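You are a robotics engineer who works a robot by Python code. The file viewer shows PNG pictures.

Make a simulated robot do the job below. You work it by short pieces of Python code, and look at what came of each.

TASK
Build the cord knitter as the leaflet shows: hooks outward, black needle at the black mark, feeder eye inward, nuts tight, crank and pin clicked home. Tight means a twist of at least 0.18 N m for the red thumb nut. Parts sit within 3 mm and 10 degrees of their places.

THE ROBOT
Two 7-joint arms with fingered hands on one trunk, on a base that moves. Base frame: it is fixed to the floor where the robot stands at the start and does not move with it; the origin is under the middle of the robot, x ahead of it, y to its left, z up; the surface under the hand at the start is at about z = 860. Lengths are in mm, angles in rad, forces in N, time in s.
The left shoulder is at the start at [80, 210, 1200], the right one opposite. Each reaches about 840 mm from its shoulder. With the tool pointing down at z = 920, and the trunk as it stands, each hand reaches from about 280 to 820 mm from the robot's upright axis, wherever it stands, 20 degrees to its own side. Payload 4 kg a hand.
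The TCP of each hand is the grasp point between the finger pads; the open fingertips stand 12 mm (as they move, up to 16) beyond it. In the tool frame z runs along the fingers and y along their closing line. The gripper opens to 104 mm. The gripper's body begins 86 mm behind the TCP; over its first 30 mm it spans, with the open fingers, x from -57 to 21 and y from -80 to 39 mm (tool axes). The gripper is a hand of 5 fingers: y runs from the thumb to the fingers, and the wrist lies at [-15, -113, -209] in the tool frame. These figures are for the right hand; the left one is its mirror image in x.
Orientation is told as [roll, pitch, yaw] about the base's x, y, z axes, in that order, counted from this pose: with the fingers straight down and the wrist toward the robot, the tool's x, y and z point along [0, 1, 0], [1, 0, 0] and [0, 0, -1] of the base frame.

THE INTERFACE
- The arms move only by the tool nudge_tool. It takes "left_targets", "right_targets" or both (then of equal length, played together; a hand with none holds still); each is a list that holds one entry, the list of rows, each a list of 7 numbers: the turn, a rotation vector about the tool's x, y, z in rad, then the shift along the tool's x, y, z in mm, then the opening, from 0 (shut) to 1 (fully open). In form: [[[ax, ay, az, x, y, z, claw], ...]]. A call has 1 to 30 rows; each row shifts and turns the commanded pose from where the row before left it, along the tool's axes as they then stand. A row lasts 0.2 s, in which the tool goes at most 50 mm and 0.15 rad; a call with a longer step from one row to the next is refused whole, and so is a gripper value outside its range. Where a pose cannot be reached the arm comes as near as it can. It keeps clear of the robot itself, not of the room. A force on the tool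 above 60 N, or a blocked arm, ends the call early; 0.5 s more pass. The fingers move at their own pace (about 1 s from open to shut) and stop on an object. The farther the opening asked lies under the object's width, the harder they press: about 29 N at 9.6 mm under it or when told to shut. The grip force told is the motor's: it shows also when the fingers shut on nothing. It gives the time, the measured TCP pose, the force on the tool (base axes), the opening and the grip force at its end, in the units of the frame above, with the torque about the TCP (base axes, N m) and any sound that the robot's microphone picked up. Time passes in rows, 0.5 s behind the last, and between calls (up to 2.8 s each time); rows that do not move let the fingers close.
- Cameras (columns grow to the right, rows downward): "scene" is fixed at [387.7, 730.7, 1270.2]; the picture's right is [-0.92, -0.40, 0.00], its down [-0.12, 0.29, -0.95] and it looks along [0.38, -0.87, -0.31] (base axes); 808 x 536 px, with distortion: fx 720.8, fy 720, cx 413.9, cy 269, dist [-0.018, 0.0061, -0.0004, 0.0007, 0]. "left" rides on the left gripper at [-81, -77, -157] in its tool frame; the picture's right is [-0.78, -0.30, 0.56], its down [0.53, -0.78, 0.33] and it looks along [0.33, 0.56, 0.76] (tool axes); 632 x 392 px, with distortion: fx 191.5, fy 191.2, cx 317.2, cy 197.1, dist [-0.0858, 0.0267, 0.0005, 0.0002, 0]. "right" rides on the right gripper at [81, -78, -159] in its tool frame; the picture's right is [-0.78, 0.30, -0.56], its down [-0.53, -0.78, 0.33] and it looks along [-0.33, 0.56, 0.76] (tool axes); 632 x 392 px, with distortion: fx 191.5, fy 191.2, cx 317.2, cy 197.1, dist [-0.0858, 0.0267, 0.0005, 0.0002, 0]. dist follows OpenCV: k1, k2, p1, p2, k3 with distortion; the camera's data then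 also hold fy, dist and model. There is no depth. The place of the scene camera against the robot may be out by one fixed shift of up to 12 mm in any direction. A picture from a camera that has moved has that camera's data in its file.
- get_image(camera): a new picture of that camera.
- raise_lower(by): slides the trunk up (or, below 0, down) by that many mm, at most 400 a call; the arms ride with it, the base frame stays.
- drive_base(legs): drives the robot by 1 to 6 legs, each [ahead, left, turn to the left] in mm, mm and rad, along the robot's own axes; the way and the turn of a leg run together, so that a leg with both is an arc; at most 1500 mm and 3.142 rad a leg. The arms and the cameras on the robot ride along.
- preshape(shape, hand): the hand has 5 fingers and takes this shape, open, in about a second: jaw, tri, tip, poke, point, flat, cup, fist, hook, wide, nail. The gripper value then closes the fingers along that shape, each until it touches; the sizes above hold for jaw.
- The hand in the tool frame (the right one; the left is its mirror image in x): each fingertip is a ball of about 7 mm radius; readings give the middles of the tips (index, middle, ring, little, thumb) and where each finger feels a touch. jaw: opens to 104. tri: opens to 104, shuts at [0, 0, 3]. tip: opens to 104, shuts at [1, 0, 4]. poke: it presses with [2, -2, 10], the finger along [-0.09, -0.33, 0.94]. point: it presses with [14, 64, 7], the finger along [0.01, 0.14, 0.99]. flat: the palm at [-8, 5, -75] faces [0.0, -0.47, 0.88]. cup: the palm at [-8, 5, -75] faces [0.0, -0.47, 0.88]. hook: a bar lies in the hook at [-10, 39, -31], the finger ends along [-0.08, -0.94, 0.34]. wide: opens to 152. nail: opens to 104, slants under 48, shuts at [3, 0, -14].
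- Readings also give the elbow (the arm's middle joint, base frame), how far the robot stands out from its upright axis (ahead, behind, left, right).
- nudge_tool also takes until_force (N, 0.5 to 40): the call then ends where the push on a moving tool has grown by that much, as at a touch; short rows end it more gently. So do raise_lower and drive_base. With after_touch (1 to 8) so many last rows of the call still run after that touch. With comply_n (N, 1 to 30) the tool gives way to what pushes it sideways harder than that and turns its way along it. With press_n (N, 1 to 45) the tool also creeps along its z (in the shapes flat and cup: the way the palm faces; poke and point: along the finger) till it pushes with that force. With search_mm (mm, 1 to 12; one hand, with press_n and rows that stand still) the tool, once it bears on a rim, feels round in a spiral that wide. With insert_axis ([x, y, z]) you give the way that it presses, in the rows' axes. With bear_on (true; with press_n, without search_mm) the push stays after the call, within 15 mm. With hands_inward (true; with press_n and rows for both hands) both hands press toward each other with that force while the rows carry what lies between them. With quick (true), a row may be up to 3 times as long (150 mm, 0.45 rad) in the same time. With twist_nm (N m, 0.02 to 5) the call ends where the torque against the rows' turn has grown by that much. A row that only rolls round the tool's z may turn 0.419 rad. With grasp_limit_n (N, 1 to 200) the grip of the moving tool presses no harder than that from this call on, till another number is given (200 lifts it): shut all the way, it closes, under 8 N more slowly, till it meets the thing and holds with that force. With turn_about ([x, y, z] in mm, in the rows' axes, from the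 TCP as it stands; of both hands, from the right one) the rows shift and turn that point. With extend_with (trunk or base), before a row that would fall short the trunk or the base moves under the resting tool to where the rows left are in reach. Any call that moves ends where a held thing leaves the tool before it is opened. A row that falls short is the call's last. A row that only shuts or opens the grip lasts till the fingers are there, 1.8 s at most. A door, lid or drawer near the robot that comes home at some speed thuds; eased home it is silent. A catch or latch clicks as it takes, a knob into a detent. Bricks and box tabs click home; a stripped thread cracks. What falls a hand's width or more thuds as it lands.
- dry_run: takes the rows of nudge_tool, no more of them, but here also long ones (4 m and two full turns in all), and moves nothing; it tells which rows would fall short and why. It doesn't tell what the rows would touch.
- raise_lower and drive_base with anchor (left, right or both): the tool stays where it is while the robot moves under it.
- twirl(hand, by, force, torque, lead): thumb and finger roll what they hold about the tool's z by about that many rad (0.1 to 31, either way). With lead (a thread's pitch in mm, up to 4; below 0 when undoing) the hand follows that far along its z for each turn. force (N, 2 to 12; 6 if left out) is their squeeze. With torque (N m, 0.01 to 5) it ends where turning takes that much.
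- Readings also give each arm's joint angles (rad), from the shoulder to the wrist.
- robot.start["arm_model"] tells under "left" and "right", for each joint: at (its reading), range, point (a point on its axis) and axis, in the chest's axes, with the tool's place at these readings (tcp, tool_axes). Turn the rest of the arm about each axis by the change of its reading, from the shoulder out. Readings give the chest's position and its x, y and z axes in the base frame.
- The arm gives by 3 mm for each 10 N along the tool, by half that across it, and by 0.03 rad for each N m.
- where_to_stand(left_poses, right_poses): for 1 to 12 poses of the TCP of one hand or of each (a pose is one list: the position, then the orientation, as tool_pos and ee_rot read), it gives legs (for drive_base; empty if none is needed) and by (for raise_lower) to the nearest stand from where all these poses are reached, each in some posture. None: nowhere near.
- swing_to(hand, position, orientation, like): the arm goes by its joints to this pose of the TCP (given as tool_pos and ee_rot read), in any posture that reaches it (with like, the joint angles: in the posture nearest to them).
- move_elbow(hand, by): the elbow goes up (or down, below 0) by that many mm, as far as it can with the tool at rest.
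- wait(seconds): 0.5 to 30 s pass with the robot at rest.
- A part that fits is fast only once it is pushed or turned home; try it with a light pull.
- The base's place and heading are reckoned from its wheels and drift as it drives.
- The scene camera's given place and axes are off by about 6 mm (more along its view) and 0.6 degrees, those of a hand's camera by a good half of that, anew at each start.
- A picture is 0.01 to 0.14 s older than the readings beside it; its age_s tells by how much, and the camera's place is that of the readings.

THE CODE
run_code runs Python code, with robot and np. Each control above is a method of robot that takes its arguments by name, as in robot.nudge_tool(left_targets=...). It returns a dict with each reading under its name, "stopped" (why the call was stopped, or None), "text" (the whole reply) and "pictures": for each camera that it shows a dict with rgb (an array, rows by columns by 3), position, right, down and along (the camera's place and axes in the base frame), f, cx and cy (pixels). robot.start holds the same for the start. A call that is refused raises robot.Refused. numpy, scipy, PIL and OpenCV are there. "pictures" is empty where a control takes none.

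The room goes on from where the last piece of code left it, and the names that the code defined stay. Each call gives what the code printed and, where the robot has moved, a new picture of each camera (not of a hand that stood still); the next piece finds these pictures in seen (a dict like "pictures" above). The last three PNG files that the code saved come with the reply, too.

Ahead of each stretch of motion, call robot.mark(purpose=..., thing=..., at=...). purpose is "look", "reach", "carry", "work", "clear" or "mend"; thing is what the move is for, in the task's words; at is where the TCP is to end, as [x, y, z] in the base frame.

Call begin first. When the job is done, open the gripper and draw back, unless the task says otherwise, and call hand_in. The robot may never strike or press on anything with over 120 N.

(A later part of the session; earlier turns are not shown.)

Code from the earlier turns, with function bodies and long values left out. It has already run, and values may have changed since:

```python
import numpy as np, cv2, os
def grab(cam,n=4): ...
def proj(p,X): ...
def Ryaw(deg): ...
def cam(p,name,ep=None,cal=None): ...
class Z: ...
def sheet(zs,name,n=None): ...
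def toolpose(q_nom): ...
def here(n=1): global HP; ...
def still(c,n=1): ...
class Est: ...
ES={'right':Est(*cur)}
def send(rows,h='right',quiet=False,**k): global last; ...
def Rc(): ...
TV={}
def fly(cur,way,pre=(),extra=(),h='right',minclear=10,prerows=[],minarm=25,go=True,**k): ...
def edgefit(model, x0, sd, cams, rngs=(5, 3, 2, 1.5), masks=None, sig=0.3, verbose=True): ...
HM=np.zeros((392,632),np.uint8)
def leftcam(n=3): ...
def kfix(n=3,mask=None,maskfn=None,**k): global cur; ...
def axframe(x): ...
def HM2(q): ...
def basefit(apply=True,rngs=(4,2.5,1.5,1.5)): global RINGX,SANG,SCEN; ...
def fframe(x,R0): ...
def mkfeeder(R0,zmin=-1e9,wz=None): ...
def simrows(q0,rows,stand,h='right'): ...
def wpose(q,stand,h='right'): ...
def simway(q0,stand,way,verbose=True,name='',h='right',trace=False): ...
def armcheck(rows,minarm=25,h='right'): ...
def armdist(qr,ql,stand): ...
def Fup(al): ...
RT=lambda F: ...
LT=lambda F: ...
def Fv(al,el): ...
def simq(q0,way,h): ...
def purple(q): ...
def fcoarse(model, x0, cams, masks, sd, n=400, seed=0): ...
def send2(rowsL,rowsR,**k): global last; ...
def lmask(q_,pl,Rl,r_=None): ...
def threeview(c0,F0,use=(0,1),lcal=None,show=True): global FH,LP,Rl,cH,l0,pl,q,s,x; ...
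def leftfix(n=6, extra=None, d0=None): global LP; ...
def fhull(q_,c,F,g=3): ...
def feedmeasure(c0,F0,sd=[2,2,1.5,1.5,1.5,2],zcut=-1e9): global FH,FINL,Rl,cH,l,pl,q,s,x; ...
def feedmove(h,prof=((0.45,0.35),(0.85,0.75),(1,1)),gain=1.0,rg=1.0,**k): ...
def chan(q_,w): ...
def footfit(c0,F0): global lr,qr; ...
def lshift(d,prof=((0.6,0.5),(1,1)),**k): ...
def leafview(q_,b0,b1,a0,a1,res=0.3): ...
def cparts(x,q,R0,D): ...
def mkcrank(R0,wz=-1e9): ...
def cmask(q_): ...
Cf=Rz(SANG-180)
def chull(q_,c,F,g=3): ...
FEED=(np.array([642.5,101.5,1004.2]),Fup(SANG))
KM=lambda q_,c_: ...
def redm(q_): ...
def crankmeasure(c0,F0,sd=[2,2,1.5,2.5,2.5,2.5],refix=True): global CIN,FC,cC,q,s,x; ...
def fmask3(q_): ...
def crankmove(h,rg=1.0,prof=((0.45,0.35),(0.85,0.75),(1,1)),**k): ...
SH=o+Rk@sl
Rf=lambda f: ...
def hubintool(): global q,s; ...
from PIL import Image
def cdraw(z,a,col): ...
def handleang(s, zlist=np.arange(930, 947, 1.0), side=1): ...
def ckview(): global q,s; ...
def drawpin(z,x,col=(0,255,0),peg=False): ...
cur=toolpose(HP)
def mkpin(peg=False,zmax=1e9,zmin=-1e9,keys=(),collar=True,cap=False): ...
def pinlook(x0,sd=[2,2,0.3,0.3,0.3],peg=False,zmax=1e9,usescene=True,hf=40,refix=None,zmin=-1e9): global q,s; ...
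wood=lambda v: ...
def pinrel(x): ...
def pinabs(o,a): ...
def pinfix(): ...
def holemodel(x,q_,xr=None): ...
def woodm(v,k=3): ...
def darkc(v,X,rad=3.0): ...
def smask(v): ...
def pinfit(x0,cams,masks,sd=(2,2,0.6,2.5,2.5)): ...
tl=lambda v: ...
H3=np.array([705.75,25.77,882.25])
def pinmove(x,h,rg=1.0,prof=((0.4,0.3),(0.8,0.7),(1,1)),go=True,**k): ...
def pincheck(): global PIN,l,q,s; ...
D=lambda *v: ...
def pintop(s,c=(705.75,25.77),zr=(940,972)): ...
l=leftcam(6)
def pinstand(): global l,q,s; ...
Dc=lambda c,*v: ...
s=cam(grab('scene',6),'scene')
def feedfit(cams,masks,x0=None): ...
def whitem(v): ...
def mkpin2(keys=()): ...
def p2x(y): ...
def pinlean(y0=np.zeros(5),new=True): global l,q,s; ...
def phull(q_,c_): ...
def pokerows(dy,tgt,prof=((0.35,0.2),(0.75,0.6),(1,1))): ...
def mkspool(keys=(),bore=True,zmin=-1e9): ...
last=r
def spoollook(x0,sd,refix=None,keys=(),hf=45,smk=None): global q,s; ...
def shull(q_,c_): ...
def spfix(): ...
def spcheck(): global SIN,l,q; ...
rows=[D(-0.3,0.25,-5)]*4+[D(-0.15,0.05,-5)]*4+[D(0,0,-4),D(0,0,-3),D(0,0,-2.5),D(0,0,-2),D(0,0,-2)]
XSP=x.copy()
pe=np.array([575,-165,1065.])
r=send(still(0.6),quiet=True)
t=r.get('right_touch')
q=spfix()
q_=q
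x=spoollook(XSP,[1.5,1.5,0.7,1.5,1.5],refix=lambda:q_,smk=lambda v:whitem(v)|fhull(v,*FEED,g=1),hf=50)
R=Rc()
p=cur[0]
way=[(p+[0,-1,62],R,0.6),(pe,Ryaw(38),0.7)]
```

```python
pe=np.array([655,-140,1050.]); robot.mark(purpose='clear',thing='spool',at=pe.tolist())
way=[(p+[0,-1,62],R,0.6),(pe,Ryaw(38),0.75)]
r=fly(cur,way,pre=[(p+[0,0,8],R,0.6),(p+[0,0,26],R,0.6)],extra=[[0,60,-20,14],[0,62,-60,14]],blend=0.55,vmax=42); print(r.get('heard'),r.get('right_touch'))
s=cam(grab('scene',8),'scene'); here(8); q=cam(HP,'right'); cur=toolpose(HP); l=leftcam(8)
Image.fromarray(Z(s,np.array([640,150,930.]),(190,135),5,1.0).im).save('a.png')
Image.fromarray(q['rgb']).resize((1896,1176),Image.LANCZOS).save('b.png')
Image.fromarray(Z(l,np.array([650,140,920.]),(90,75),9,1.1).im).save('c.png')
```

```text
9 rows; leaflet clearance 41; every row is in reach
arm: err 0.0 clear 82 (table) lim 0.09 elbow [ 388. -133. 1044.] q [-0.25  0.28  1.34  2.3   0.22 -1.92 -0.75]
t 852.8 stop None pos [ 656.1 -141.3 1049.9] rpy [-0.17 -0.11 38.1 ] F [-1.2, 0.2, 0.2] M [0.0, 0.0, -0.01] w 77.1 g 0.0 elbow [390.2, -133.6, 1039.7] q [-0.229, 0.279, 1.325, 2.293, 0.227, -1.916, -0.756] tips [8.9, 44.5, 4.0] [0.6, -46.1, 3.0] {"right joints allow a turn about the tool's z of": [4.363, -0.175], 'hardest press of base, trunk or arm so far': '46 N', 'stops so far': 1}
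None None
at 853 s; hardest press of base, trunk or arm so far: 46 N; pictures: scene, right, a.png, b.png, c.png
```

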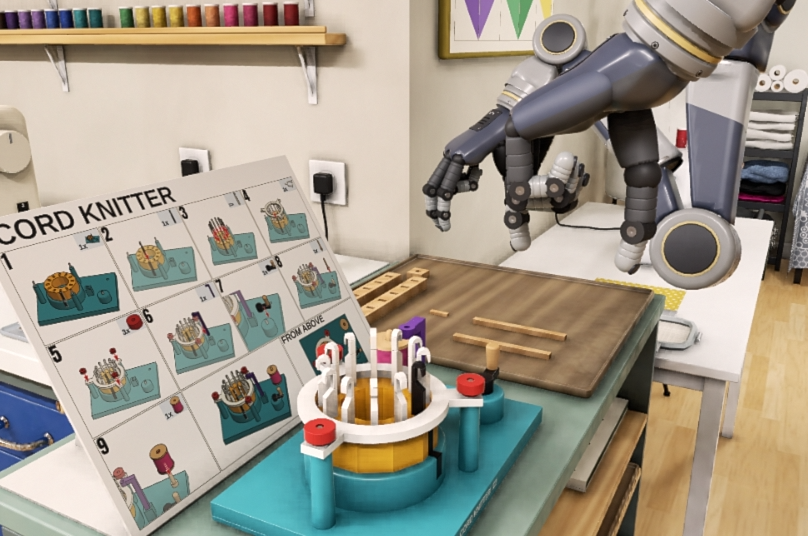

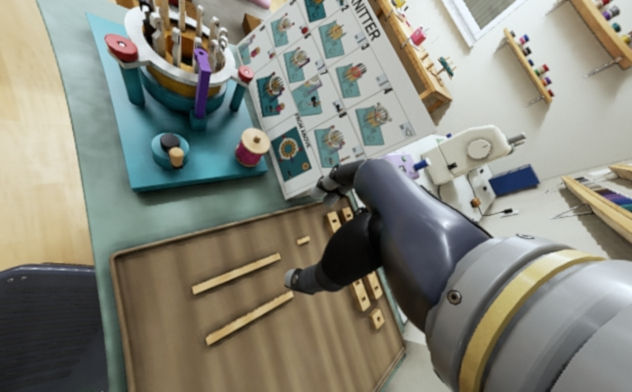

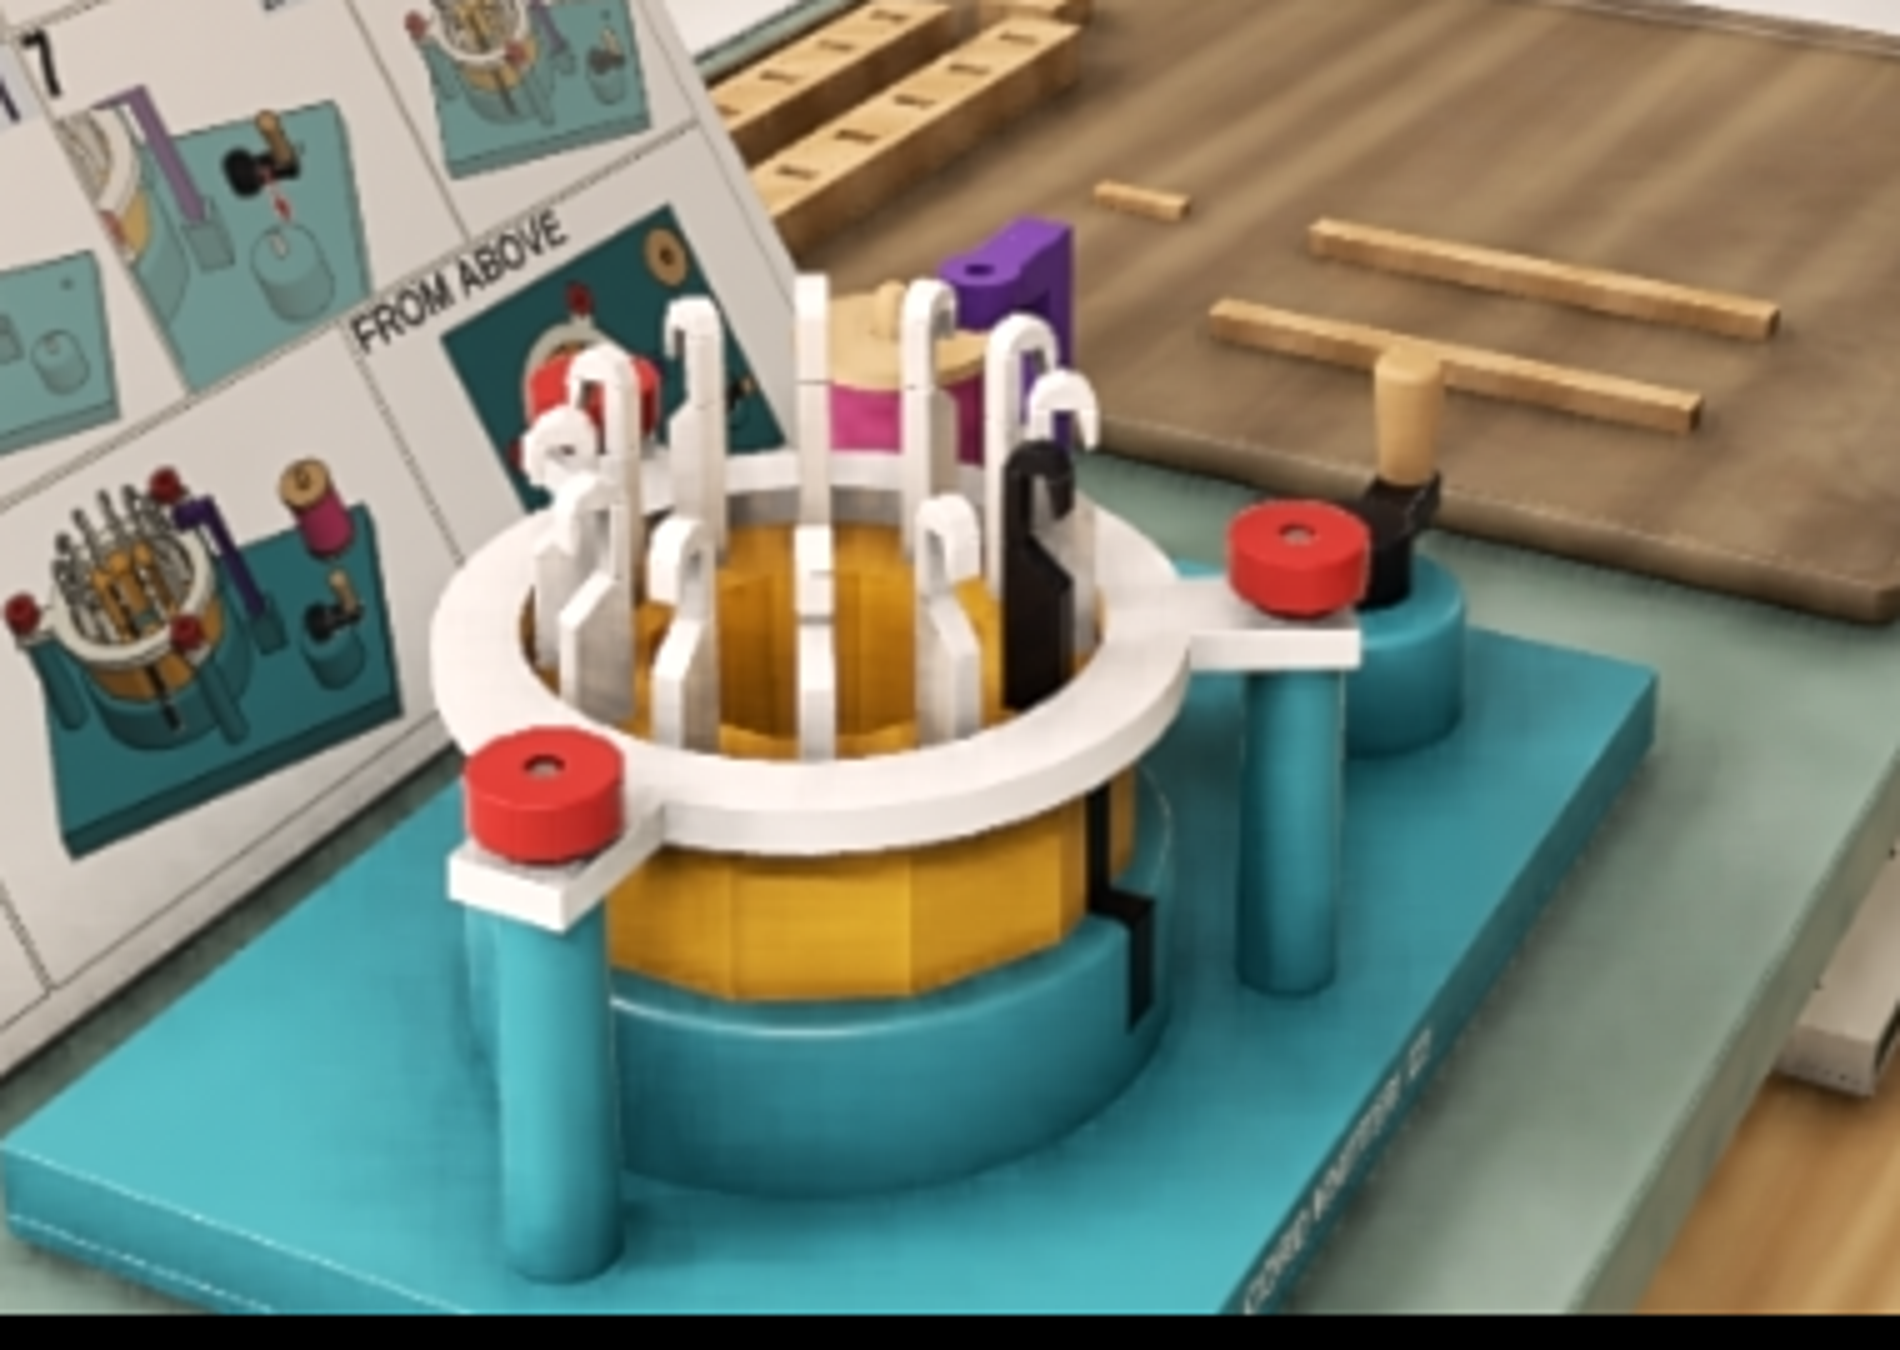

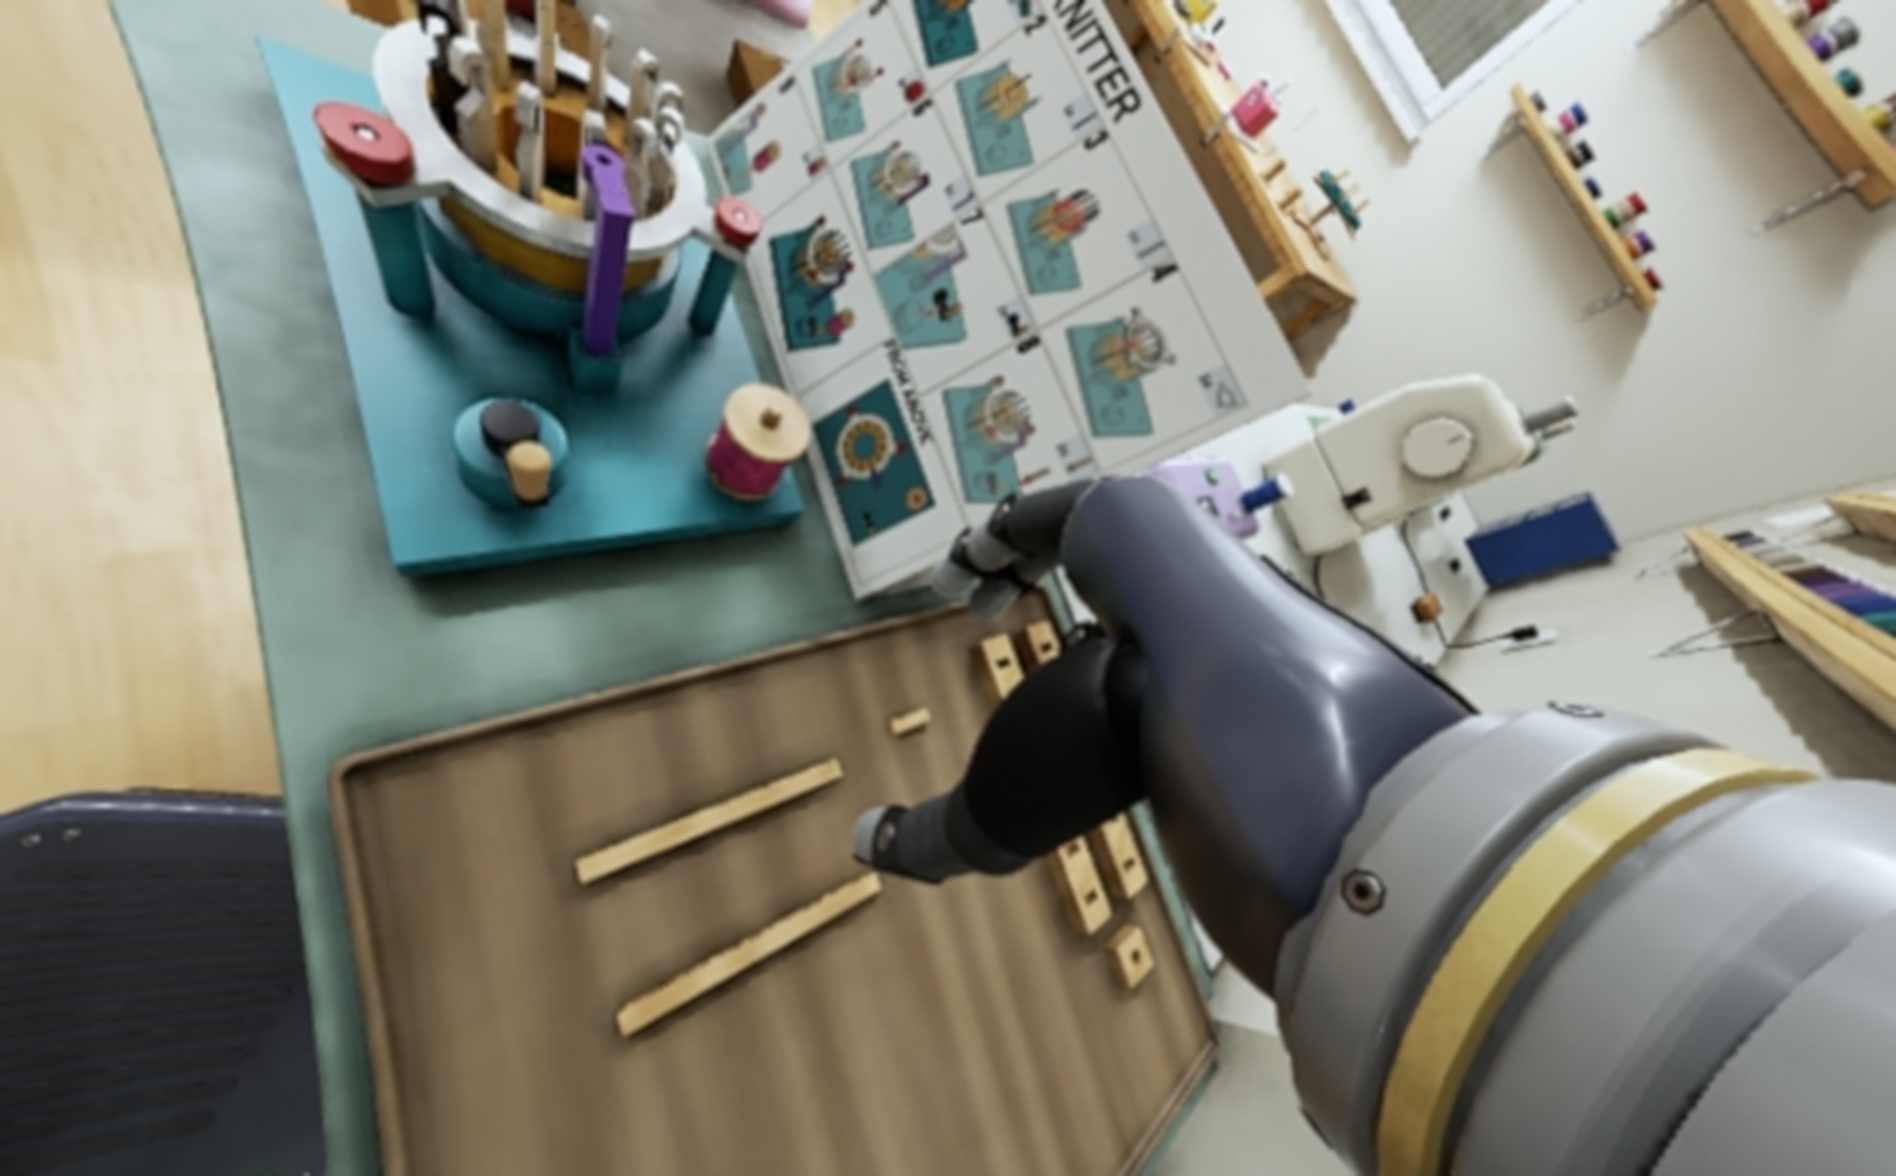

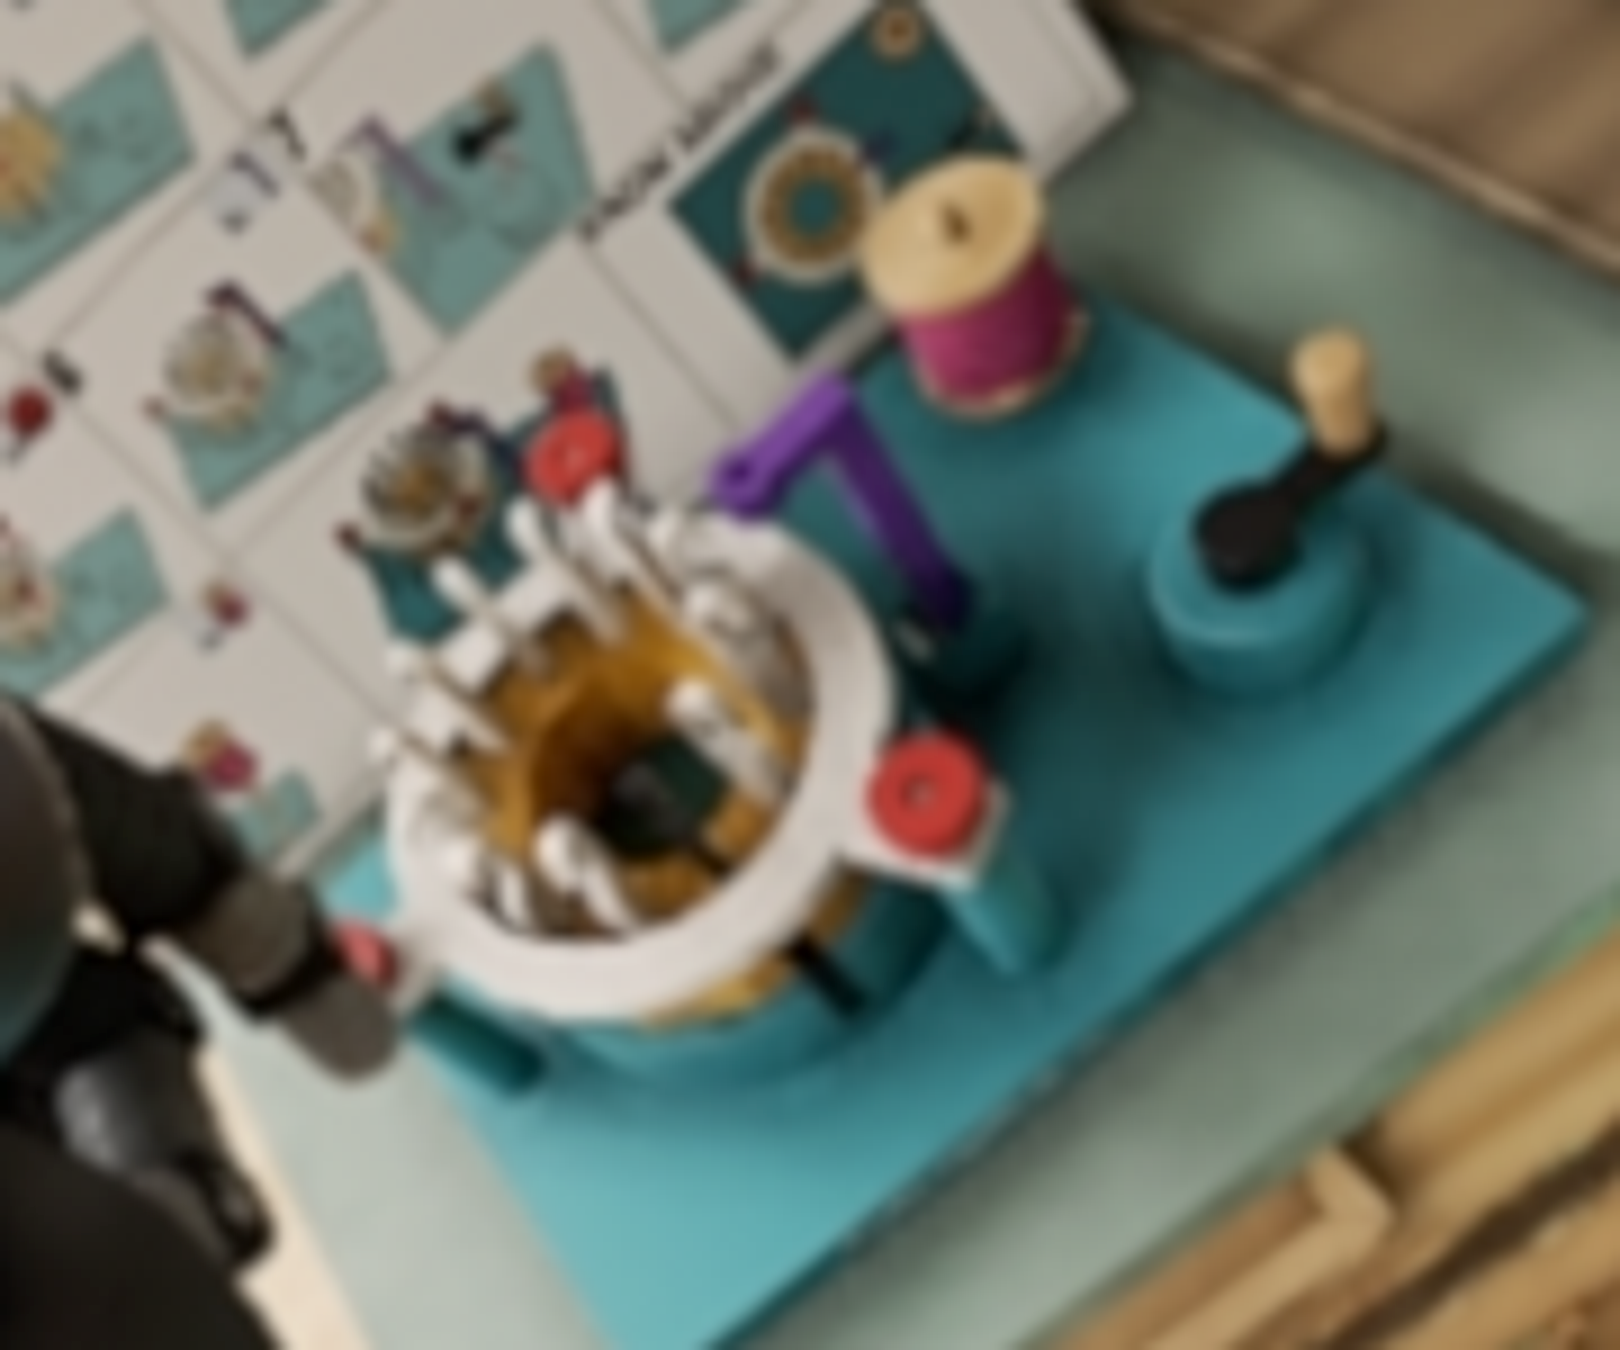

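```python
basefit(apply=False)
def spm(q_):
    m=np.zeros(q_['rgb'].shape[:2],np.uint8); t=np.linspace(0,2*np.pi,20)[:,None]
    cv2.fillConvexPoly(m,cv2.convexHull(np.vstack([proj(q_,H3+[0,0,zz]+27*(np.cos(t)*[1,0,0]+np.sin(t)*[0,1,0])) for zz in(6,62)]).round().astype('i4')),1); return m
q=kfix(8,maskfn=lambda q_,c_:KM(q_,c_)|HM2(q_)|spm(q_)|chull(q_,np.array([SH[0],SH[1],924.8]),Cf))
ms=mkspool(bore=False); xs=edgefit(ms,[705.8,25.8,941,0,0],[2,2,1.5,2,2],[q,s,l],rngs=(2,1.5,1.2),masks=[HM,whitem(s)|fhull(s,*FEED,g=1),None]); c,Rp=axframe(xs)
print('spool middle off',c-25*Rp[:,2]-(H3+[0,0,8.8+25]),'tilt',xs[3:])
mc=mkcrank(Cf); xc=edgefit(mc,[SH[0],SH[1],924.8,0,0,2],[1,1,1.5,1,1,5],[q,s,l],rngs=(2,1.5,1.2),masks=[HM,redm(s),None]); print('crank off',xc[:3]-[SH[0],SH[1],924.8],xc[3:])
xf,mod=feedfit([q,s],[HM,whitem(s)])
a=TV['pinup'][1]['rgb'].astype(float); b=s['rgb'].astype(float)
for nm,(r0,r1,c0_,c1) in dict(needlesL=(335,400,322,378),needlesFront=(372,420,340,428),nutL=(415,450,300,340),nutR=(372,400,455,487)).items():
    print(nm,np.round(cv2.phaseCorrelate(a[r0:r1,c0_:c1].mean(2),b[r0:r1,c0_:c1].mean(2))[0],2),np.abs(a[r0:r1,c0_:c1]-b[r0:r1,c0_:c1]).mean().round(1))
sheet([Z(q,H3+[0,0,35],33,12,1.2).dot(ms(xs,q)[0],(0,255,0),1),Z(q,np.array([SH[0],SH[1]-12,925]),33,12,1.4).dot(mc(xc,q)[0],(0,255,0),1)],'a.png')
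print(last['left_gripper_width'],last['left_tool_pos'],last['right_gripper_width'])
```

```text
fit [650.1  189.27  84.9 ] bloom [-0.01 -0.02] med res [(0.08, 71), (0.32, 139)]
base now [650.11 189.31  84.91] change [ 0.01  0.14 -0.03] total [-0.49 -2.89 -0.84]
cam [0.01 0.03 0.11] [ 0.02 -0.05  0.6 ] {'boss': (22, 0.2), 'plate': (69, 0.07), 'so': (4, 0.5)}
fit [706.05  25.78 942.14  -0.08   1.52] bloom [ 0.13 -0.06 -0.04] med res [(0.16, 75), (0.3, 18), (0.14, 75)]
spool middle off [-0.36 -0.03  1.1 ] tilt [-0.08  1.52]
fit [587.39  49.12 924.79   1.32   0.1    3.18] bloom [-0.38 -0.28 -0.1 ] med res [(0.29, 63), (0.17, 32), (0.11, 64)]
crank off [-0.27 -0.08 -0.01] [1.32 0.1  3.18]
fit [ 641.8   101.47 1004.72   -0.04    0.42    1.53] bloom [0.21 0.14] med res [(0.24, 61), (0.13, 21)]
head off [-0.63 -0.1   0.52] foot off [-1.53 -0.19  0.53] eye off [-1.26 -0.06  0.5 ] turn [-0.04  0.42  1.53]
needlesL [-0.   -0.01] 1.6
needlesFront [-0.04 -0.  ] 1.0
nutL [0.   0.01] 0.9
nutR [0.01 0.  ] 1.8
62.3 [473.8, 251.5, 1137.2] 77.1
at 853 s; hardest press of base, trunk or arm so far: 46 N; pictures: a.png
```

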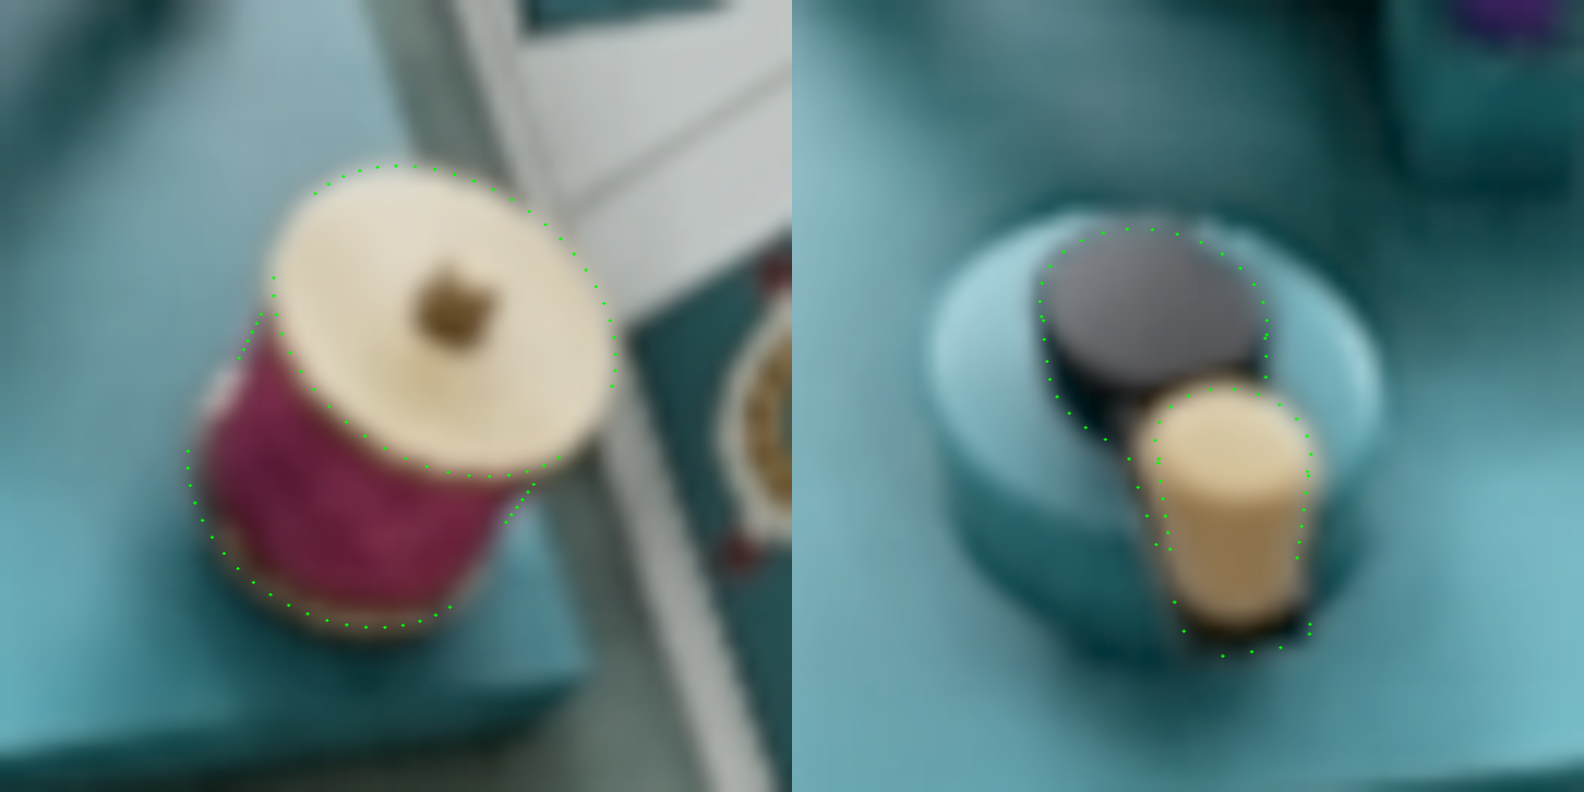

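Request:
hand_in()

```text
Handed in.
```

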